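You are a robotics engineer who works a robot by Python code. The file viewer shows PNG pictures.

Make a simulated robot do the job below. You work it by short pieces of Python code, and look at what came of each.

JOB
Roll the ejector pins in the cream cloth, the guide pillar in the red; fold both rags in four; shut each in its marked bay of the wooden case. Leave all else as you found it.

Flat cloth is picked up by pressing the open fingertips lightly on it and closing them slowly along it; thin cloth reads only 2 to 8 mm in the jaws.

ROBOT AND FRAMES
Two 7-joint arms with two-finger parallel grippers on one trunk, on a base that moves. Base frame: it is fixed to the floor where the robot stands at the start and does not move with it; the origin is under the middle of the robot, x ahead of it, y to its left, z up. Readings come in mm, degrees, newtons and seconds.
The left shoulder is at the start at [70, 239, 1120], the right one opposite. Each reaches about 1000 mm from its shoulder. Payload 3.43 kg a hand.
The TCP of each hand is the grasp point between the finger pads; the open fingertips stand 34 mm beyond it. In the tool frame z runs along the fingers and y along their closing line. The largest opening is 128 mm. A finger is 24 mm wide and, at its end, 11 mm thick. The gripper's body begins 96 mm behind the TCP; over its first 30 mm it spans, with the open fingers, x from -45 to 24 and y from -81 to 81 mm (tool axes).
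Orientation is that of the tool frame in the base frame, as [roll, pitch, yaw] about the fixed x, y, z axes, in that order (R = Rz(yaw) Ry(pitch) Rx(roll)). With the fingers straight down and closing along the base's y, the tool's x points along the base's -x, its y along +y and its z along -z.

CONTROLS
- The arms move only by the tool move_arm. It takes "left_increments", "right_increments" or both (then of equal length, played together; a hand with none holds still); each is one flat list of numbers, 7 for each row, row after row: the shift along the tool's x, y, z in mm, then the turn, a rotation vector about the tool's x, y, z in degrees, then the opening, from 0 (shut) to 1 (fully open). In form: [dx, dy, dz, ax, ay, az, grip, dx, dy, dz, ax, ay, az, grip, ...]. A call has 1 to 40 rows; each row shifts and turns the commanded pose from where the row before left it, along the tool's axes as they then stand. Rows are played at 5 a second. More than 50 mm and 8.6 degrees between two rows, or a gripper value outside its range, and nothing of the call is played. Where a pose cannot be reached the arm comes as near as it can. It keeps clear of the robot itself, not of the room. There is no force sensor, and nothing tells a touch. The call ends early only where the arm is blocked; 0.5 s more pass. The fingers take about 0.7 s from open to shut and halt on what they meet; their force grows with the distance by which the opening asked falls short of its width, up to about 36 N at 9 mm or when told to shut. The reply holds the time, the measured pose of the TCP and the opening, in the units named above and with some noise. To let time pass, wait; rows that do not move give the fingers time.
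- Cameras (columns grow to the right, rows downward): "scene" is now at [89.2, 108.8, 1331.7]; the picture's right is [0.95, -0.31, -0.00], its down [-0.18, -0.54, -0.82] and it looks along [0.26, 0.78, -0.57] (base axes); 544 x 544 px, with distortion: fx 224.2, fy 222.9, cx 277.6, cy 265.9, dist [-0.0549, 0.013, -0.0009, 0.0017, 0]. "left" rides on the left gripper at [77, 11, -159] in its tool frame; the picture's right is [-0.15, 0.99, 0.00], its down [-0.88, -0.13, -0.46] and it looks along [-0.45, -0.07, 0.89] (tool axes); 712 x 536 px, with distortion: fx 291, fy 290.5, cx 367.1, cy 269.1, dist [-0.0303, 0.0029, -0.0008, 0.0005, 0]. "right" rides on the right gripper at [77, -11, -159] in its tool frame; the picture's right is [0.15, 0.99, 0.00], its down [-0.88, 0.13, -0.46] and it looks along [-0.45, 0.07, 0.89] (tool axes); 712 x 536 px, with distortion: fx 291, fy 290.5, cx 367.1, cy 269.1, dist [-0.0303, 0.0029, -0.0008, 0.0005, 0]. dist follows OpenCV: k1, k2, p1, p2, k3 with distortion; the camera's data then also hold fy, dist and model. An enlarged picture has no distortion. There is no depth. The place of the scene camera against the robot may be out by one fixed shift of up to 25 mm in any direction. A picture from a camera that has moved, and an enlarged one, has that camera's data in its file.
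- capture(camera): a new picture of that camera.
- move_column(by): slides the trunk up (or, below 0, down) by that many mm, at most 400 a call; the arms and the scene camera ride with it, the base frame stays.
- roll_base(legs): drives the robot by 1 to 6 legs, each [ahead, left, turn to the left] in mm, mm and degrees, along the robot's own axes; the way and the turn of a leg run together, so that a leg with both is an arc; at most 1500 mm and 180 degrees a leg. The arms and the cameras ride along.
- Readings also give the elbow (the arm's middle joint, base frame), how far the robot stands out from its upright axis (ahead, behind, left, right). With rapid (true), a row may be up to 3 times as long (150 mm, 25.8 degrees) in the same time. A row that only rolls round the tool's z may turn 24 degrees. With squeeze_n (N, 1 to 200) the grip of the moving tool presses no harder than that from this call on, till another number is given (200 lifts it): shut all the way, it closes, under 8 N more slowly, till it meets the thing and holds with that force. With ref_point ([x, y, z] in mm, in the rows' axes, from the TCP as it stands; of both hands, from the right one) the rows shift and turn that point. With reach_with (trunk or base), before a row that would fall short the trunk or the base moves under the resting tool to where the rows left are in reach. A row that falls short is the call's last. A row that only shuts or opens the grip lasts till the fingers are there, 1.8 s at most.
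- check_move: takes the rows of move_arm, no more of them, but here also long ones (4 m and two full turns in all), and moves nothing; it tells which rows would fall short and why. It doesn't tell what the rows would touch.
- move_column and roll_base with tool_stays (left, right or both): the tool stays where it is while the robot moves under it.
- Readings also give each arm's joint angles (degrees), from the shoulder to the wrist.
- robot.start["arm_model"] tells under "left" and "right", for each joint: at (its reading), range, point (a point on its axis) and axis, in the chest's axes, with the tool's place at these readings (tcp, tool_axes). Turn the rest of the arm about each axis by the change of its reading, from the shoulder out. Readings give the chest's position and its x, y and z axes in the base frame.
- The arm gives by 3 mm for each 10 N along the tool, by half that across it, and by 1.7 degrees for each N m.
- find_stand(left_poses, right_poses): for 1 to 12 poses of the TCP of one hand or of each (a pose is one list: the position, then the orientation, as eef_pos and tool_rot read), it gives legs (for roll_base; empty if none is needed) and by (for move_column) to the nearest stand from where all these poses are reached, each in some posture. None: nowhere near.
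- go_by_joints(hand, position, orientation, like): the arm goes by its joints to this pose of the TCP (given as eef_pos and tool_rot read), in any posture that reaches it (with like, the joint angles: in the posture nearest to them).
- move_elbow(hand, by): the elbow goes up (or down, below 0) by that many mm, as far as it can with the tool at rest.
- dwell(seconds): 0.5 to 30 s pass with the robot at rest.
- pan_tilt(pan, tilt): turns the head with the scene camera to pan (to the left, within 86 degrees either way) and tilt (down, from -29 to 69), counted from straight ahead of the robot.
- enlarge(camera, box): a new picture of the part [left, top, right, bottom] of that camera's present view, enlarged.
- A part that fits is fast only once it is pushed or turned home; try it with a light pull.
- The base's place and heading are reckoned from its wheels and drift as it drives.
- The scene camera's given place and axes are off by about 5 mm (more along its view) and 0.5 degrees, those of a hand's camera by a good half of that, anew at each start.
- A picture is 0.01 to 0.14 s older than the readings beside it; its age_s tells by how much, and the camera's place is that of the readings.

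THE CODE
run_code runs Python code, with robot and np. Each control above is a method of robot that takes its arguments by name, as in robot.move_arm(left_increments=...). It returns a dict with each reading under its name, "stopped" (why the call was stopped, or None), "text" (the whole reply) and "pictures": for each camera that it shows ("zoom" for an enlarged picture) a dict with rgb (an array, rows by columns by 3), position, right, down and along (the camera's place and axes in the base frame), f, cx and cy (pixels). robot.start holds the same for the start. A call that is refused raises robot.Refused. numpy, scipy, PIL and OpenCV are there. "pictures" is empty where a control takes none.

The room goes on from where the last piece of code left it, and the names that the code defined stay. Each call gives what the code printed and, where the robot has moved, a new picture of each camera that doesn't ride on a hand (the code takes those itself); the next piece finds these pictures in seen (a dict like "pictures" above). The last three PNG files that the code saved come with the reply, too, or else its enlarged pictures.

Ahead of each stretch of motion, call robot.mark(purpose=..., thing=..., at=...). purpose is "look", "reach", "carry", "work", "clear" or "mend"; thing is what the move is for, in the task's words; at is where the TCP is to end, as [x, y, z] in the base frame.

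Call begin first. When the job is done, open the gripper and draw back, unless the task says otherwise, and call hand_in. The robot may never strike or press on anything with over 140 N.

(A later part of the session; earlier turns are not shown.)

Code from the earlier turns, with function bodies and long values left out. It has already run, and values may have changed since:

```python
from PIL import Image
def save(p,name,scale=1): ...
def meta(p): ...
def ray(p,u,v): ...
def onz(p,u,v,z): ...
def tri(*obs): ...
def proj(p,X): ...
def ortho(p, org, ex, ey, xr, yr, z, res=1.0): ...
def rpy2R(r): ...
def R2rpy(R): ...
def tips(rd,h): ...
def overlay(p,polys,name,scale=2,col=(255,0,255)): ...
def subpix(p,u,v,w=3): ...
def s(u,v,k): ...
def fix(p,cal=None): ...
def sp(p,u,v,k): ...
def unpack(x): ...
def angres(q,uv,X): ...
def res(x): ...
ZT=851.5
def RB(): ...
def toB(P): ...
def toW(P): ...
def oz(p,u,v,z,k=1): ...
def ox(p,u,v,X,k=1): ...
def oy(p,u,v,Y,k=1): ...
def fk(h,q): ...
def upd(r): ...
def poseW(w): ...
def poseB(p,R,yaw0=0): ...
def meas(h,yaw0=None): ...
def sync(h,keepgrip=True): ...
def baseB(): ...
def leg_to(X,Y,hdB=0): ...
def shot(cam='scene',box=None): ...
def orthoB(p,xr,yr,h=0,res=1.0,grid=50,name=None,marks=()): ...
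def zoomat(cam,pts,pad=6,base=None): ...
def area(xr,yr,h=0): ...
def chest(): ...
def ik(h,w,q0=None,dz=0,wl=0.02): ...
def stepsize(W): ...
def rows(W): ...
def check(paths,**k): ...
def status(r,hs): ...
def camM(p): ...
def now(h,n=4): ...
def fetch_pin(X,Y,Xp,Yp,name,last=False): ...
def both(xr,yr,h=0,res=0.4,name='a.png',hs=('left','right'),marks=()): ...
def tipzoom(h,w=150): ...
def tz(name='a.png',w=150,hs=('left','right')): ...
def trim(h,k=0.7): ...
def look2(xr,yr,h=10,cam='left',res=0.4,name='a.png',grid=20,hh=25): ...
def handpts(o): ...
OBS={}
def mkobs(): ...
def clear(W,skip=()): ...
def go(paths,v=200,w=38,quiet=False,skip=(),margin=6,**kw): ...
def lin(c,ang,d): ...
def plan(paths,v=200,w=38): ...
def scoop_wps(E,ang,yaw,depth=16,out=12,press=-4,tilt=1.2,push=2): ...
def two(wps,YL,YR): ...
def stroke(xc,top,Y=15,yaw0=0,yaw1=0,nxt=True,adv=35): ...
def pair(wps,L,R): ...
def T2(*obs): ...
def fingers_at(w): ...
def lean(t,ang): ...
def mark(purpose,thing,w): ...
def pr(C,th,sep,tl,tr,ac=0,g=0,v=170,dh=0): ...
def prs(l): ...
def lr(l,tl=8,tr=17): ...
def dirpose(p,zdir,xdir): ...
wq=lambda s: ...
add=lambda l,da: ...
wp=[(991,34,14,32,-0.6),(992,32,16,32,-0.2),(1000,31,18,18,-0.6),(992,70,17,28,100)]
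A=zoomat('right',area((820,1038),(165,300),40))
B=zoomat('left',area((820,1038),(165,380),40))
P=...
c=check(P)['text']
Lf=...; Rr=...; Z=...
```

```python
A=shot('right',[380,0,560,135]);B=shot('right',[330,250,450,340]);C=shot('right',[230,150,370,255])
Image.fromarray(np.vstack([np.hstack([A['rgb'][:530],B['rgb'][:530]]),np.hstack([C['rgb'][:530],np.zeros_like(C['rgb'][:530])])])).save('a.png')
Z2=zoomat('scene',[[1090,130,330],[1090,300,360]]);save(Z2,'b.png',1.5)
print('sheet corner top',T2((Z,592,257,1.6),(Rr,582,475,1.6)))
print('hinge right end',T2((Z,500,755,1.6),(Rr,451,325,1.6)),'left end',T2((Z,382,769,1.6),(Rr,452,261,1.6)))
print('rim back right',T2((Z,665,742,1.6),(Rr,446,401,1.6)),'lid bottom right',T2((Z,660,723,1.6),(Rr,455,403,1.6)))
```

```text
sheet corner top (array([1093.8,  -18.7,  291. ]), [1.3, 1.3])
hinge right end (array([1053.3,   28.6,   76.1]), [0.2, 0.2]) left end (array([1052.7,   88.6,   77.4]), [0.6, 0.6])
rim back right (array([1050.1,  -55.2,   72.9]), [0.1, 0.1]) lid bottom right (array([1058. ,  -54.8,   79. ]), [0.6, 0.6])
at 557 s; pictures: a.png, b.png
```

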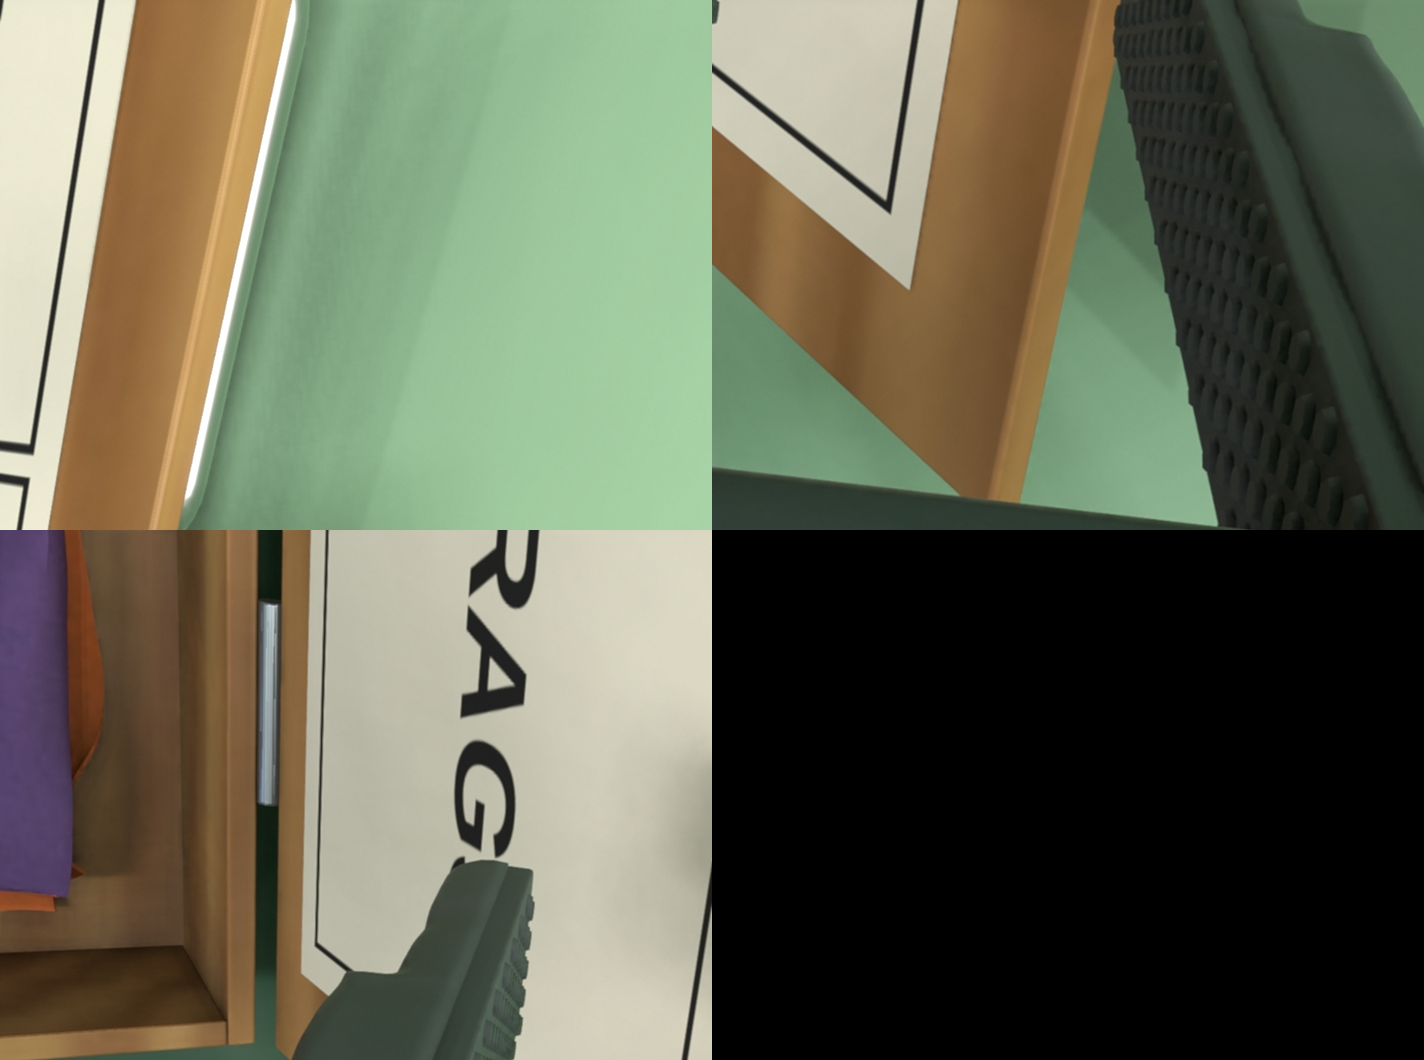

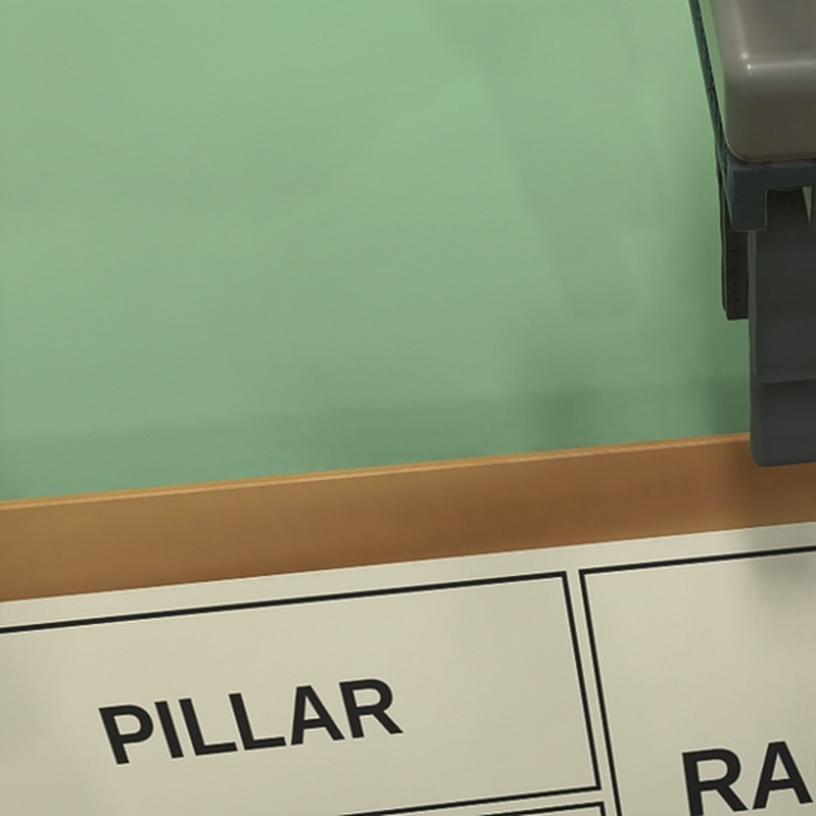

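```python
def ln(p,u,v,k=1):
    o,w=ray(fix(p),*s(u,v,k));o=toB(o)-[0,0,ZT];w=w@RB();return o[[0,2]],w[[0,2]]/np.linalg.norm(w[[0,2]])
def X2(*L):
    M=sum(np.eye(2)-np.outer(d,d) for o,d in L);b=sum((np.eye(2)-np.outer(d,d))@o for o,d in L);return np.round(np.linalg.solve(M,b),1)
print('top inner',X2(ln(B,1044-712,200),ln(Z,500,179,1.6)),X2(ln(A,213,200),ln(Z2,300,483,1.5)))
print('top outer',X2(ln(B,1078-712,200),ln(Z,500,173,1.6)),X2(ln(A,249,200),ln(Z2,300,476,1.5)))
print('hinge',X2(ln(C,269,700-530),ln(Z,440,762,1.6)),X2(ln(C,269,700-530),ln(Lf,997,293,1.6)))
Zf=zoomat('scene',[[810,40,0],[810,140,90]]);Cf=shot('right',[50,110,170,200]);Lg=shot('left',[400,100,520,190])
Image.fromarray(np.hstack([Zf['rgb'][:530],Cf['rgb'][:530],Lg['rgb'][:530]])).save('a.png')
```

```text
top inner [1094.7  325.3] [1095.6  323.2]
top outer [1102.9  324.1] [1105.5  321.6]
hinge [1053.7   76.3] [1055.4   69.7]
at 557 s; pictures: a.png
```

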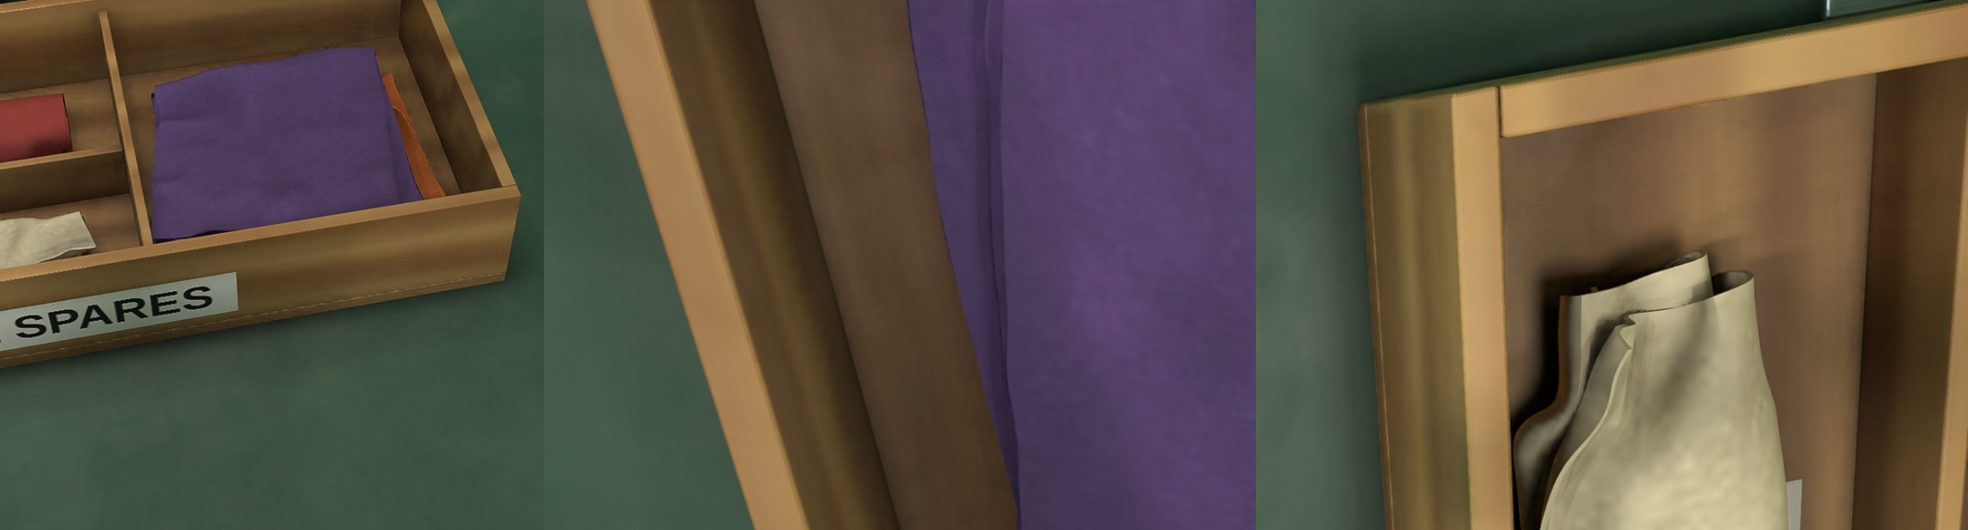

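```python
H_=np.array([1051.5,79.]);LL=249.;TH=10.
def lidw(phi,a,s_,w,side,m=0,Y=90,v=110):
    f=np.radians(phi);rad=np.array([-np.cos(f),np.sin(f)]);out=np.array([np.sin(f),np.cos(f)])
    d=np.array([np.sin(np.radians(a)),-np.cos(np.radians(a))]);n=np.array([np.cos(np.radians(a)),np.sin(np.radians(a))])
    Pi=H_+LL*rad;Po=Pi+TH*out
    dep=max(Pi@d,Po@d)+s_
    pts=[Pi,Po]+[Q-rad*((dep-Q@d)/(-rad@d)) for Q in (Pi,Po)]
    ns=[q@n for q in pts];lo,hi=min(ns),max(ns)
    cn=hi+m-w/2 if side=='far' else (lo-m+w/2 if side=='near' else (lo+hi)/2)
    c=dep*d+cn*n
    return (round(c[0],1),Y,round(c[1],1),-90,a,0,w,v),round(hi-lo,1)
seq=[(100.2,27,-22,42,'mid'),(100.2,27,14,42,'mid'),(95,27,15,34,'far'),(88,28,16,34,'mid'),(78,30,18,30,'near'),(65,34,20,26,'near'),(50,40,20,26,'near'),(36,47,20,26,'near'),(23,53,19,30,'near'),(12,57,18,30,'near')]
LW=[lidw(*q) for q in seq]
for q,(w,e) in zip(seq,LW): print(q,w,e)
P={'right':[w for w,e in LW]}
c=check(P)['text'];print(c[:500]);print({h:{k:round(float(d)) for k,d in clear(W).items() if d<40} for h,W in plan(P).items()})
```

```text
(100.2, 27, -22, 42, 'mid') (np.float64(1099.3), 90, np.float64(343.9), -90, 27, 0, 42, 110) 24.7
(100.2, 27, 14, 42, 'mid') (np.float64(1101.5), 90, np.float64(304.6), -90, 27, 0, 42, 110) 23.2
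(95, 27, 15, 34, 'far') (np.float64(1074.8), 90, np.float64(305.1), -90, 27, 0, 34, 110) 21.2
(88, 28, 16, 34, 'mid') (np.float64(1052.0), 90, np.float64(309.6), -90, 28, 0, 34, 110) 18.9
(78, 30, 18, 30, 'near') (np.float64(1017.3), 90, np.float64(308.4), -90, 30, 0, 30, 110) 16.4
(65, 34, 20, 26, 'near') (np.float64(966.3), 90, np.float64(292.2), -90, 34, 0, 26, 110) 13.3
(50, 40, 20, 26, 'near') (np.float64(914.3), 90, np.float64(262.8), -90, 40, 0, 26, 110) 10.0
(36, 47, 20, 26, 'near') (np.float64(873.5), 90, np.float64(221.2), -90, 47, 0, 26, 110) 12.5
(23, 53, 19, 30, 'near') (np.float64(846.5), 90, np.float64(176.8), -90, 53, 0, 30, 110) 15.0
(12, 57, 18, 30, 'near') (np.float64(831.2), 90, np.float64(133.5), -90, 57, 0, 30, 110) 17.6
23 rows: every row is in reach
every row is in reach
{'right': {'front': 35, 'wall': 22, 'lid4': 1, 'lid5': -13}}
at 557 s; pictures: scene
```

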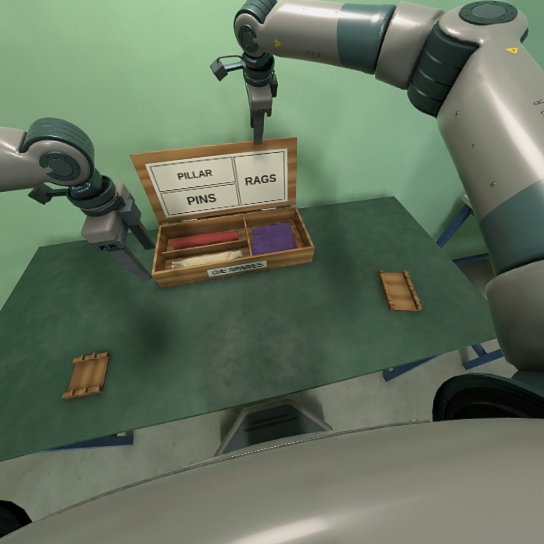

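```python
LID=('lid0','lid1','lid2','lid3','lid4','lid5')
W_=[w for w,e in LW];trim('right')
mark('reach','lid of the case',W_[1])
r=go({'right':[W_[0][:7]+(130,),W_[1][:7]+(70,)]},skip=LID)
A=tipzoom('right',110);Z=zoomat('scene',[[1090,30,280],[1090,150,380]])
Image.fromarray(np.hstack([A['rgb'][:530],Z['rgb'][:530]])).save('a.png')
```

```text
t 558.7 6 rows
right at [1102.9   91.6  306.8  -89.9   26.9    0.1   42.6] err [ 1.4  1.6  2.2  0.1 -0.1  0.1] q [ 99  10 -97  46 -96  70 -52]
at 559 s; pictures: scene, a.png
```

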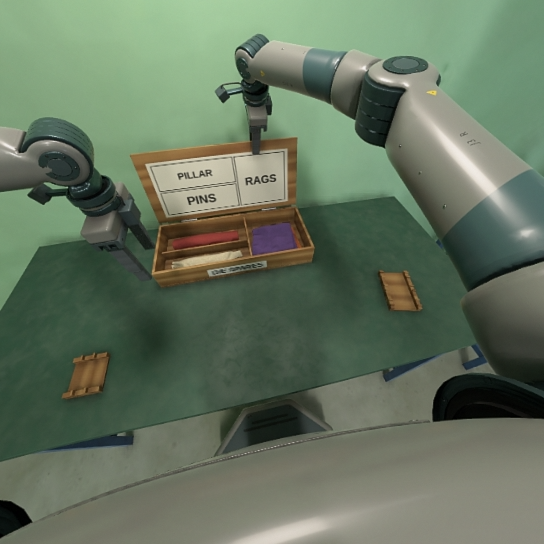

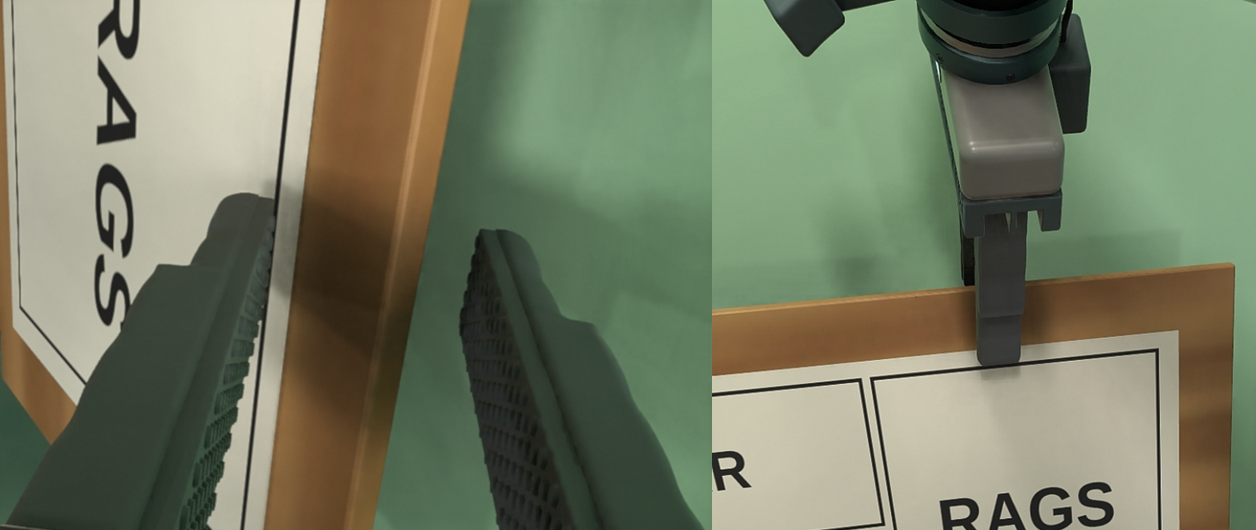

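```python
trim('right')
mark('work','lid of the case: shut it',W_[-1])
r=go({'right':[W_[2][:7]+(50,),W_[3][:7]+(60,),W_[4][:7]+(80,),W_[5][:7]+(100,)]},skip=LID)
A=tipzoom('right',110);Z=zoomat('scene',[[960,-60,280],[960,200,380],[1050,-60,70]])
Image.fromarray(np.hstack([A['rgb'][:530],Z['rgb'][:530]])).save('a.png')
```

```text
t 561.9 10 rows
right at [965.   91.6 292.6 -89.9  33.6  -0.3  26.3] err [-1.3  1.6  0.4  0.1 -0.4 -0.3] q [ 104   26 -103   95 -112   71  -16]
at 562 s; pictures: scene, a.png
```

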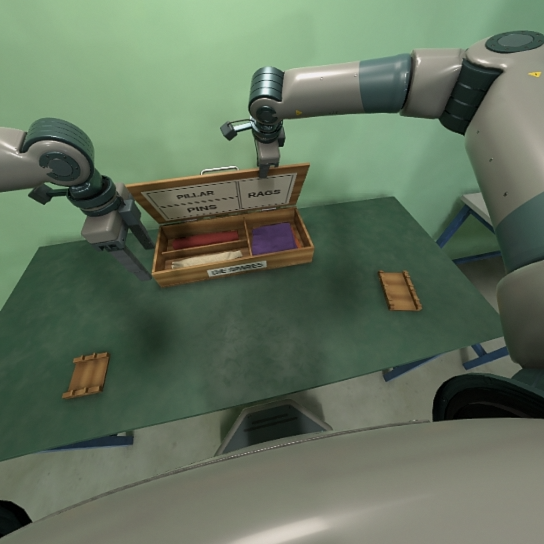

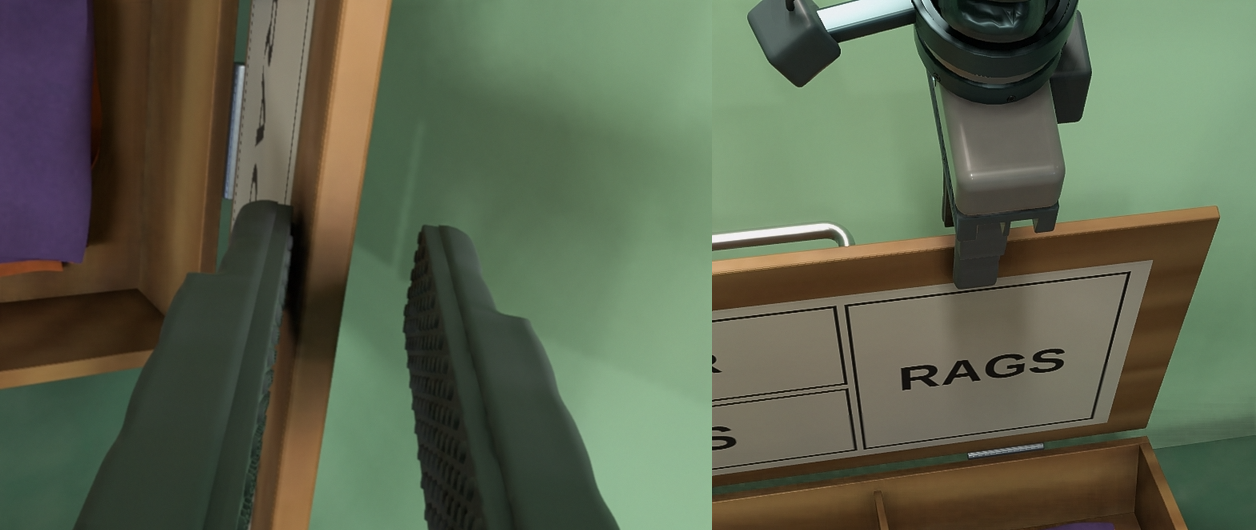

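```python
r=go({'right':W_[6:]},skip=LID)
A=tipzoom('right',110);Z=zoomat('scene',[[800,-60,60],[800,200,200]]);Lf=shot('left')
Image.fromarray(np.hstack([A['rgb'][:530],Z['rgb'][:530]])).save('a.png');save(Lf,'l.png',1.5)
```

```text
t 564.7 11 rows
right at [828.   90.3 133.3 -89.7  57.1   0.1  30.4] err [-3.2  0.3 -0.2  0.3  0.1  0.1] q [ 100   16 -140  127 -164   84   48]
at 565 s; pictures: scene, a.png, l.png
```

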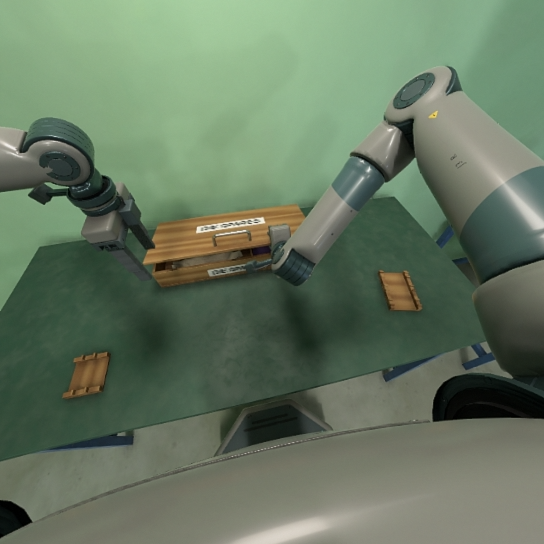

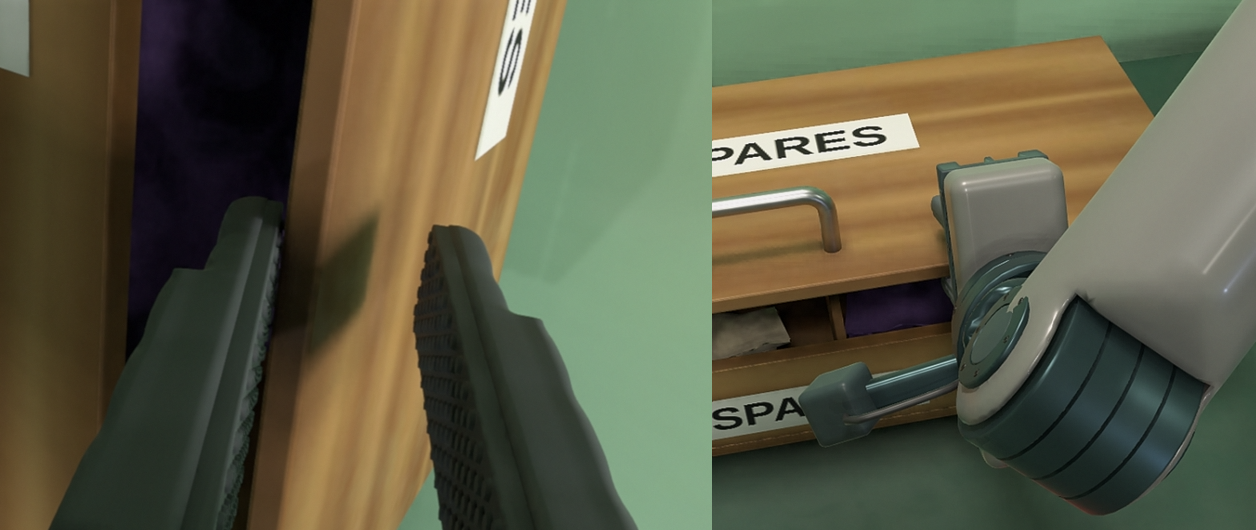

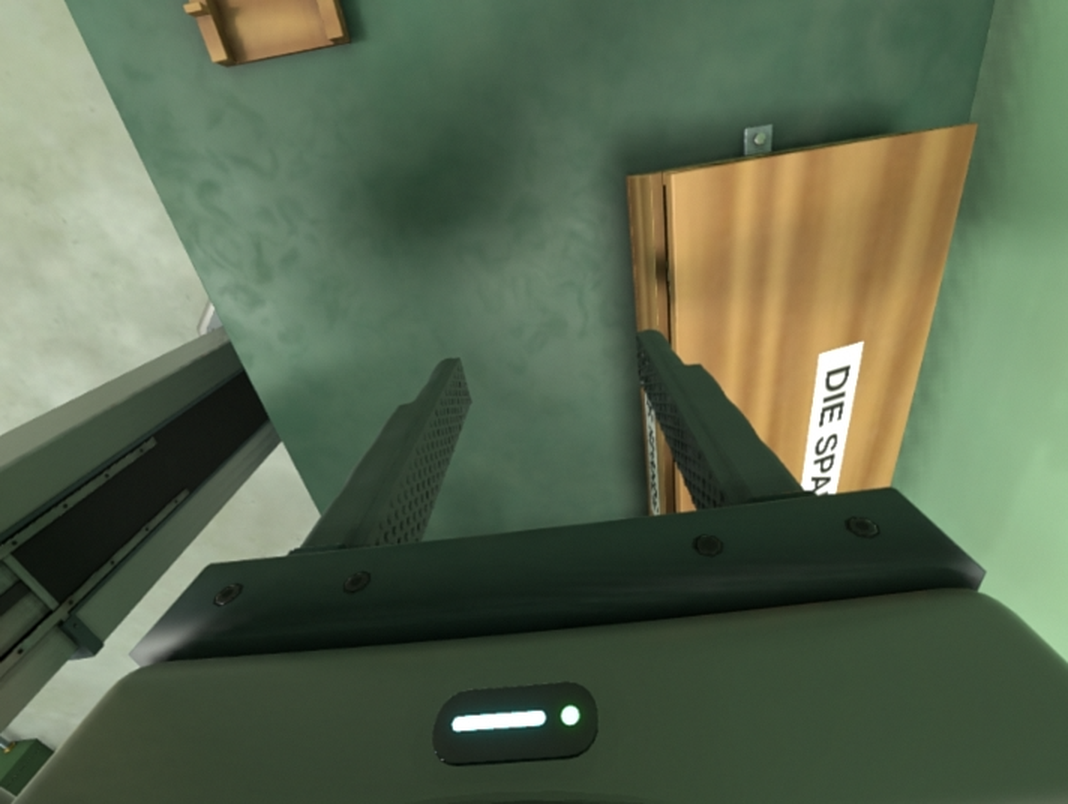

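```python
Lg=shot('left',[400,100,490,168]);save(Lg,'b.png',1.5)
Zs=zoomat('scene',[[805,180,70],[805,330,140]]);save(Zs,'c.png',1.5)
save(A,'a.png',1.5)
```

```text
at 565 s; pictures: b.png, c.png, a.png
```

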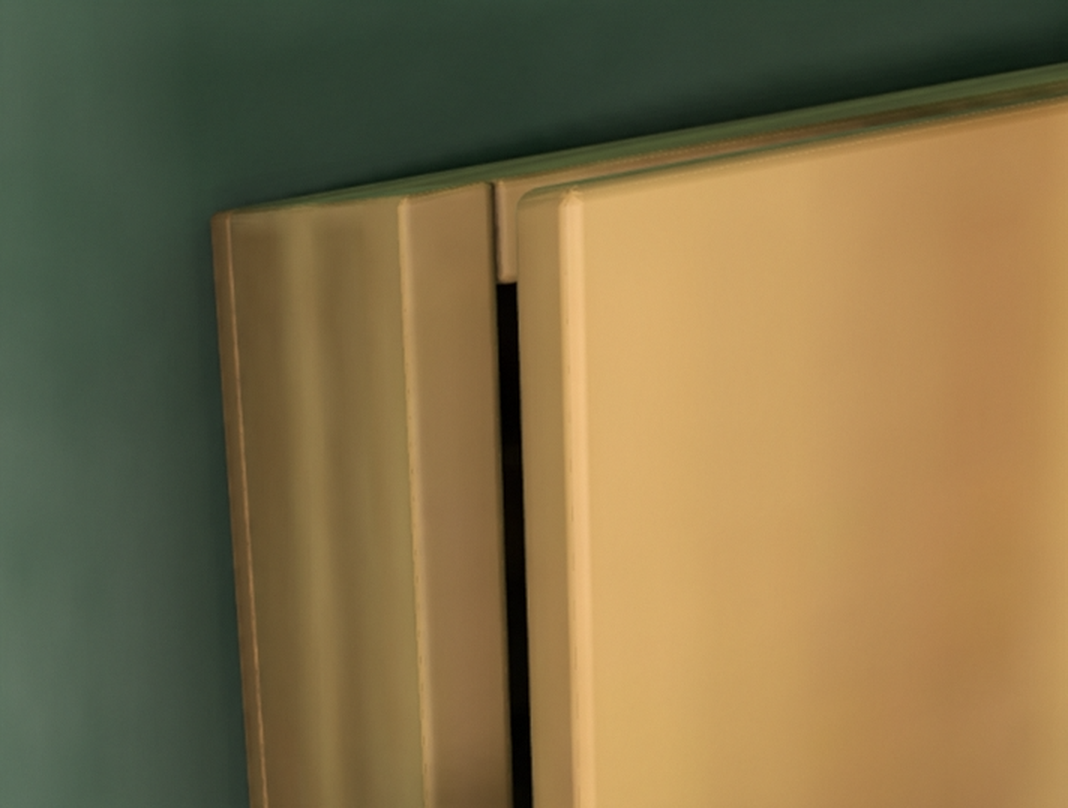

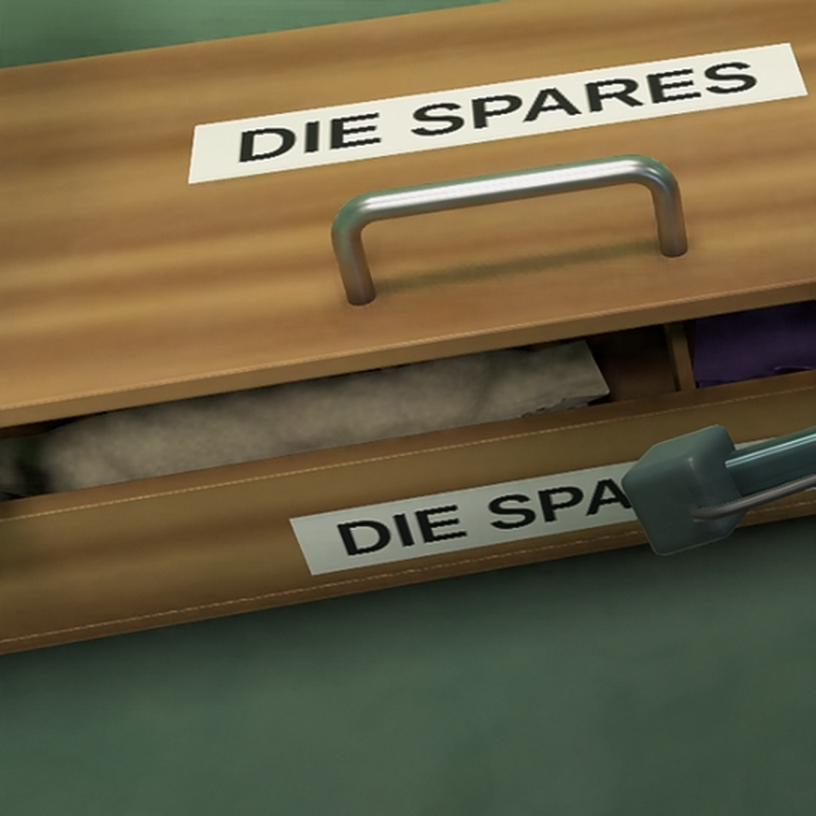

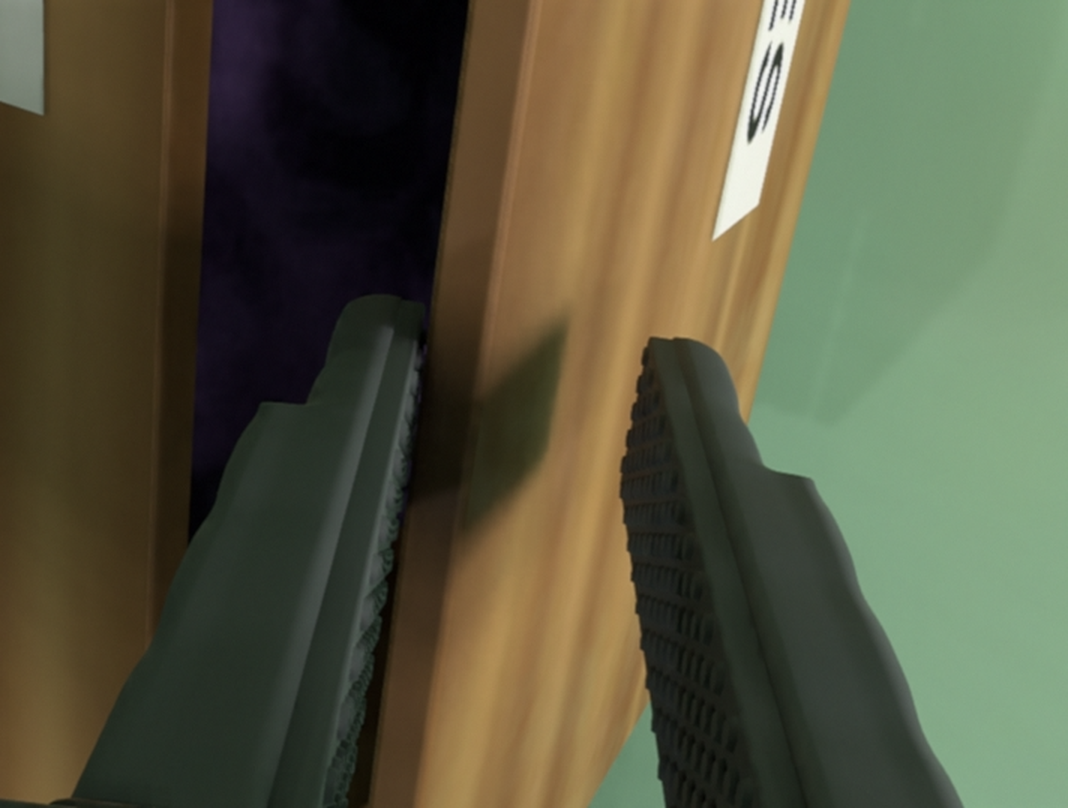

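```python
print('lid lower edge',X2(ln(Lg,522,400,1.5),ln(Zs,400,367,1.5)),X2(ln(Lg,522,400,1.5),ln(A,442,220,1.5)))
print('rim outer edge',X2(ln(Lg,408,400,1.5),ln(Zs,400,453,1.5)),X2(ln(Lg,408,400,1.5),ln(A,161,220,1.5)))
print('rim inner edge',X2(ln(Lg,499,400,1.5),ln(Zs,400,435,1.5)),X2(ln(Lg,499,400,1.5),ln(A,202,220,1.5)))
m=meas('right');a=np.radians(m[4]);print('near tip',m[[0,2]]-m[6]/2*np.array([np.cos(a),np.sin(a)]))
```

```text
lid lower edge [805.9 128.8] [805.3 130.6]
rim outer edge [810.7  78.4] [810.7  78.5]
rim inner edge [819.6  78. ] [819.5  78. ]
near tip [819.7 120.6]
at 565 s; pictures: none, as the robot has not moved
```

```python
LL=251.
Wf=[lidw(6,56,13,30,'near',v=60)[0],lidw(3,56,8,30,'near',v=35)[0],lidw(0,56,5.5,30,'near',v=25)[0]]
e=Wf[-1];Wf+=[(e[0]-3,90,e[2]-4.5,-90,56,0,30,20)]
print(Wf);trim('right',0.5)
c=check({'right':Wf})['text'];print(c[:400])
if 'every row' in c:
    r=go({'right':Wf},skip=LID+('front',))
    A=tipzoom('right',110);Zs=zoomat('scene',[[805,180,70],[805,500,140]])
    Image.fromarray(np.hstack([A['rgb'][:530],Zs['rgb'][:530]])).save('a.png')
```

```text
[(np.float64(821.0), 90, np.float64(110.4), -90, 56, 0, 30, 60), (np.float64(815.9), 90, np.float64(100.1), -90, 56, 0, 30, 35), (np.float64(813.4), 90, np.float64(88.4), -90, 56, 0, 30, 25), (np.float64(810.4), 90, np.float64(83.9), -90, 56, 0, 30, 20)]
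7 rows: right hand would fall short: row 6 (row 6: joint 3, 5 at its end (1 is at the shoulder); short by 7.0 mm and 1.0 degrees; another posture of the arm reaches the last pose; with reach_with the robot looks for a place from which the rows are in reach)
right hand would fall short: row 6 (row 6: joint 3, 5 at its end (1 is at the shoulder); short by 7.0 mm and 1.0 degrees; another posture of the arm reaches the last pose; with reach_with the robot looks for a place from which the rows are in reach)
at 565 s; pictures: scene
```

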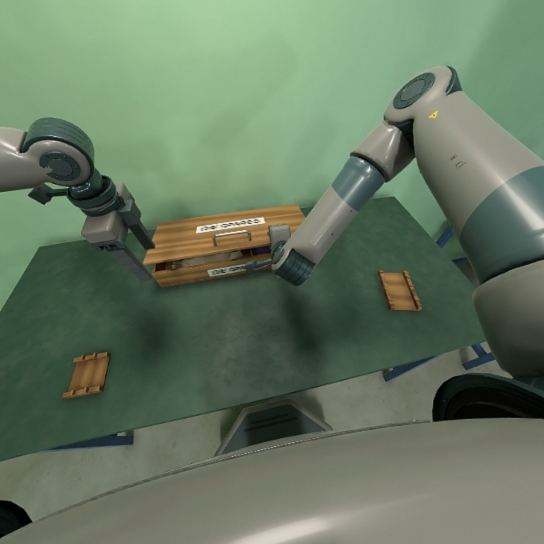

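```python
for aa in ((53,51,50),(52,49,47),(51,47,44)):
    Wf=[lidw(6,aa[0],13,30,'near',v=60)[0],lidw(3,aa[1],9,30,'near',v=35)[0],lidw(0,aa[2],6.5,30,'near',v=25)[0]]
    e=Wf[-1];Wf+=[(e[0]-3,90,e[2]-3.5,-90,aa[2],0,30,20)]
    e=Wf[-1];Wout=[(e[0]-30,88,e[2]+22,-90,aa[2]-4,0,34,90),(740,50,170,-90,22,0,60,170),(690,0,235,-90,6,0,80,180)]
    c=check({'right':Wf+Wout})['text'];print(aa,[tuple(np.round(w[:3],1).tolist()) for w in Wf],c[:250])
```

```text
16 rows: every row is in reach
(53, 51, 50) [(821.3, 90.0, 109.4), (817.3, 90.0, 98.1), (815.1, 90.0, 86.3), (812.1, 90.0, 82.8)] every row is in reach
14 rows: every row is in reach
(52, 49, 47) [(821.4, 90.0, 109.1), (817.5, 90.0, 97.6), (815.5, 90.0, 85.5), (812.5, 90.0, 82.0)] every row is in reach
14 rows: every row is in reach
(51, 47, 44) [(821.4, 90.0, 108.7), (817.7, 90.0, 97.0), (815.8, 90.0, 84.7), (812.8, 90.0, 81.2)] every row is in reach
at 565 s; pictures: scene
```

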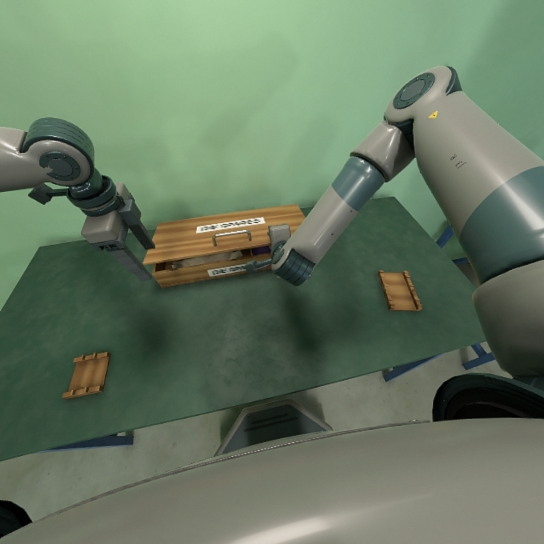

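```python
aa=(52,49,47)
Wf=[lidw(6,aa[0],13,30,'near',v=60)[0],lidw(3,aa[1],9,30,'near',v=35)[0],lidw(0,aa[2],6.5,30,'near',v=25)[0]]
e=Wf[-1];Wf+=[(e[0]-4,90,e[2]-3,-90,aa[2],0,30,15)]
mark('work','lid of the case: shut it',Wf[-1])
r=go({'right':Wf},skip=LID+('front',))
A=tipzoom('right',110);Zs=zoomat('scene',[[805,180,70],[805,500,140]])
Image.fromarray(np.hstack([A['rgb'][:530],Zs['rgb'][:530]])).save('a.png')
```

```text
t 566.5 7 rows
right at [813.   89.4  83.3 -90.   46.8   0.   29.7] err [ 1.5 -0.6  0.8  0.  -0.2  0. ] q [  91   23 -130  123 -159   79   35]
at 566 s; pictures: scene, a.png
```

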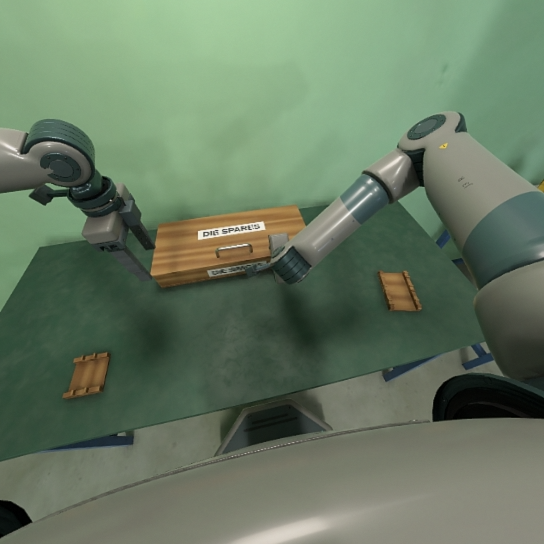

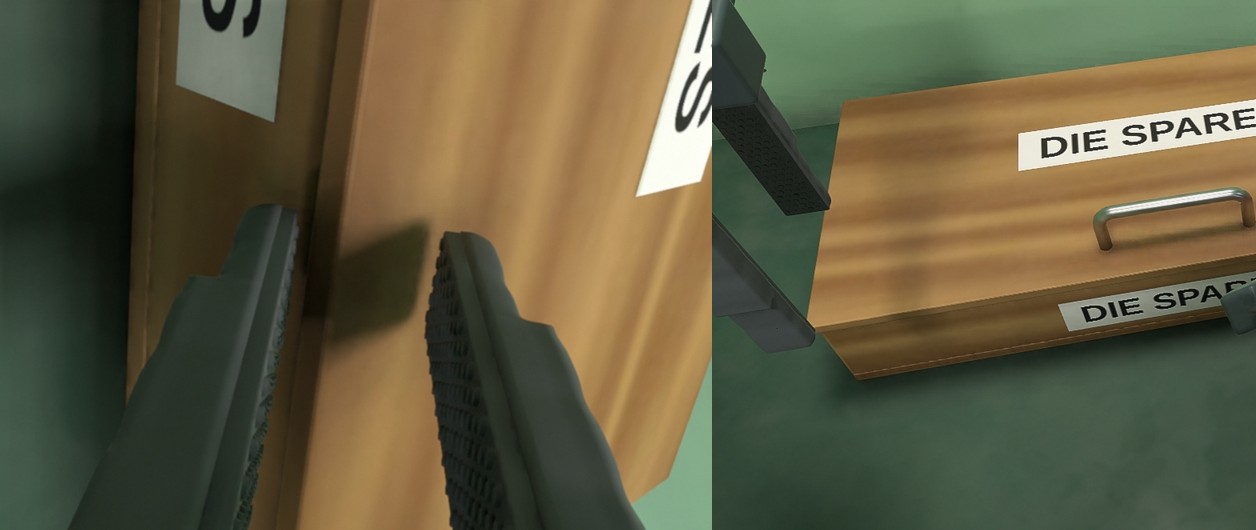

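```python
e=Wf[-1];Wout=[(e[0]-30,88,e[2]+22,-90,43,0,34,90),(740,50,170,-90,22,0,60,170),(690,0,235,-90,6,0,80,180)]
mark('clear','lid of the case',Wout[-1])
r=go({'right':Wout},skip=LID+('front',))
p=shot('scene');save(p,'s.png',2)
Lg=shot('left',[400,100,490,168]);Zs=zoomat('scene',[[805,180,70],[805,330,140]]);Rr=shot('right')
Image.fromarray(np.hstack([Lg['rgb'][:530],Zs['rgb'][:530]])).save('a.png');save(Rr,'r.png',1.4)
```

```text
t 568.6 8 rows
right at [692.2  -1.3 238.6 -89.6   6.2   0.1  80.1] err [ 2.2 -1.3  3.6  0.4  0.2  0.1] q [ 121   41 -124  128  -85   65  -10]
at 569 s; pictures: scene, s.png, a.png, r.png
```

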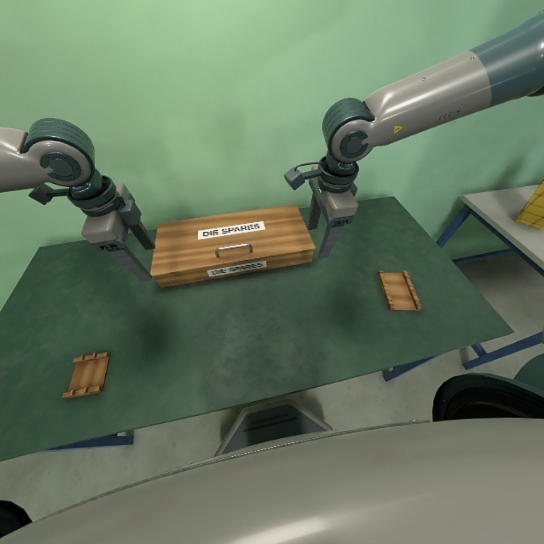

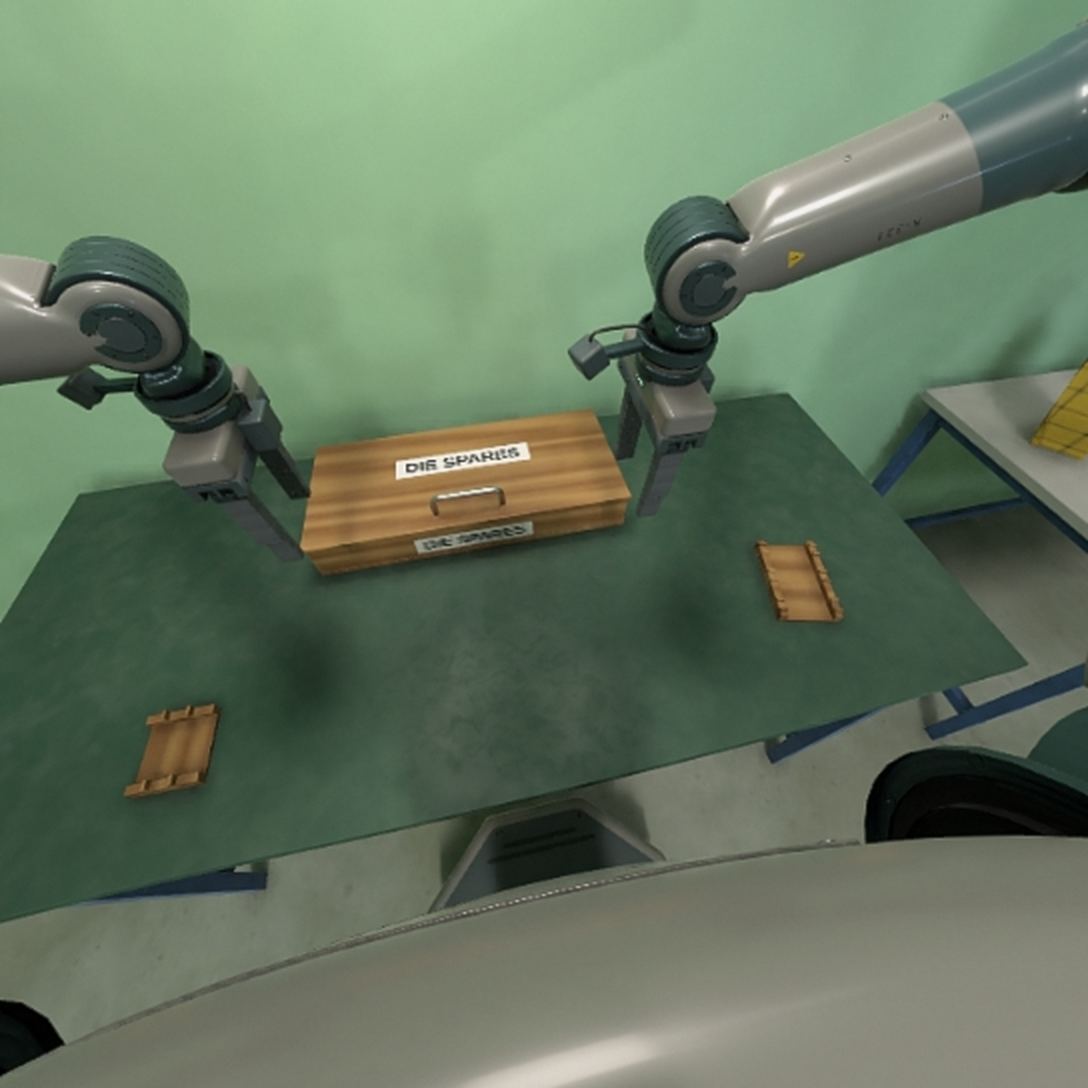

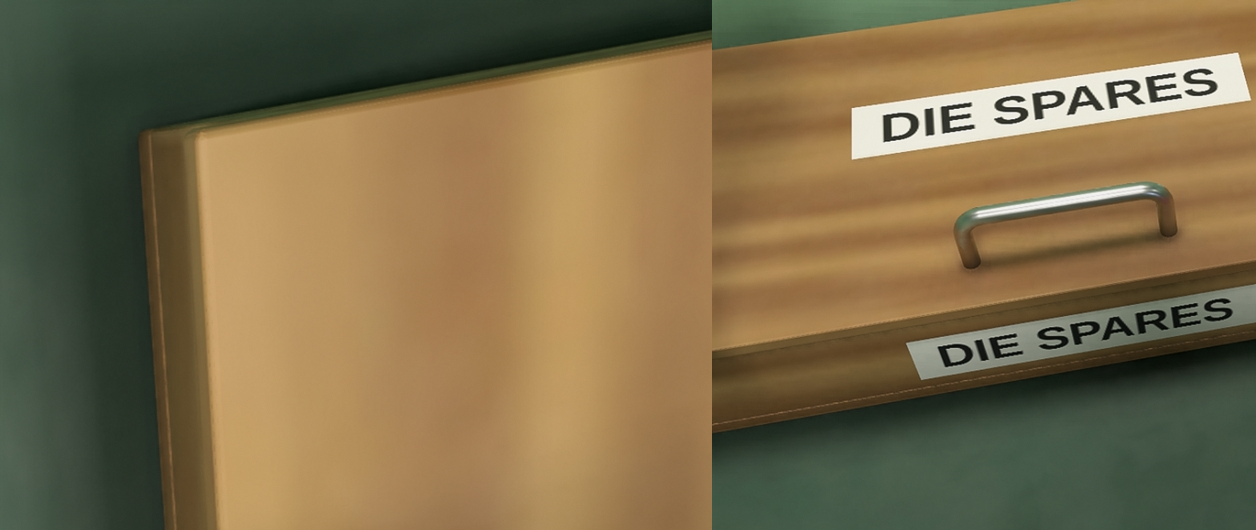

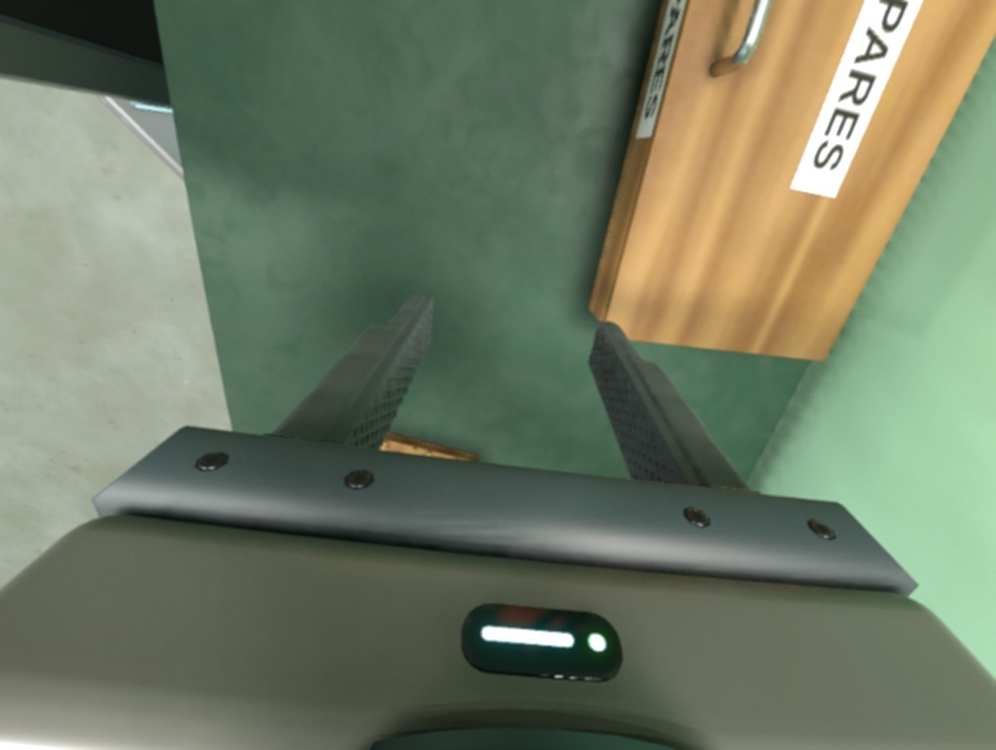

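```python
print('lid top front edge',X2(ln(Lg,208,300,1),ln(Zs,900-712,322,1)),'(rim 78.4 + board 10 expected)')
print(meas('left'),meas('right'))
```

```text
lid top front edge [800.5  82. ] (rim 78.4 + board 10 expected)
[715.8 410.3 234.5 -90.1   4.1  -0.1  80.3] [692.2  -1.3 238.6 -89.6   6.2   0.1  80.1]
at 569 s; pictures: none, as the robot has not moved
```

Request:
hand_in()

```text
Handed in.
```

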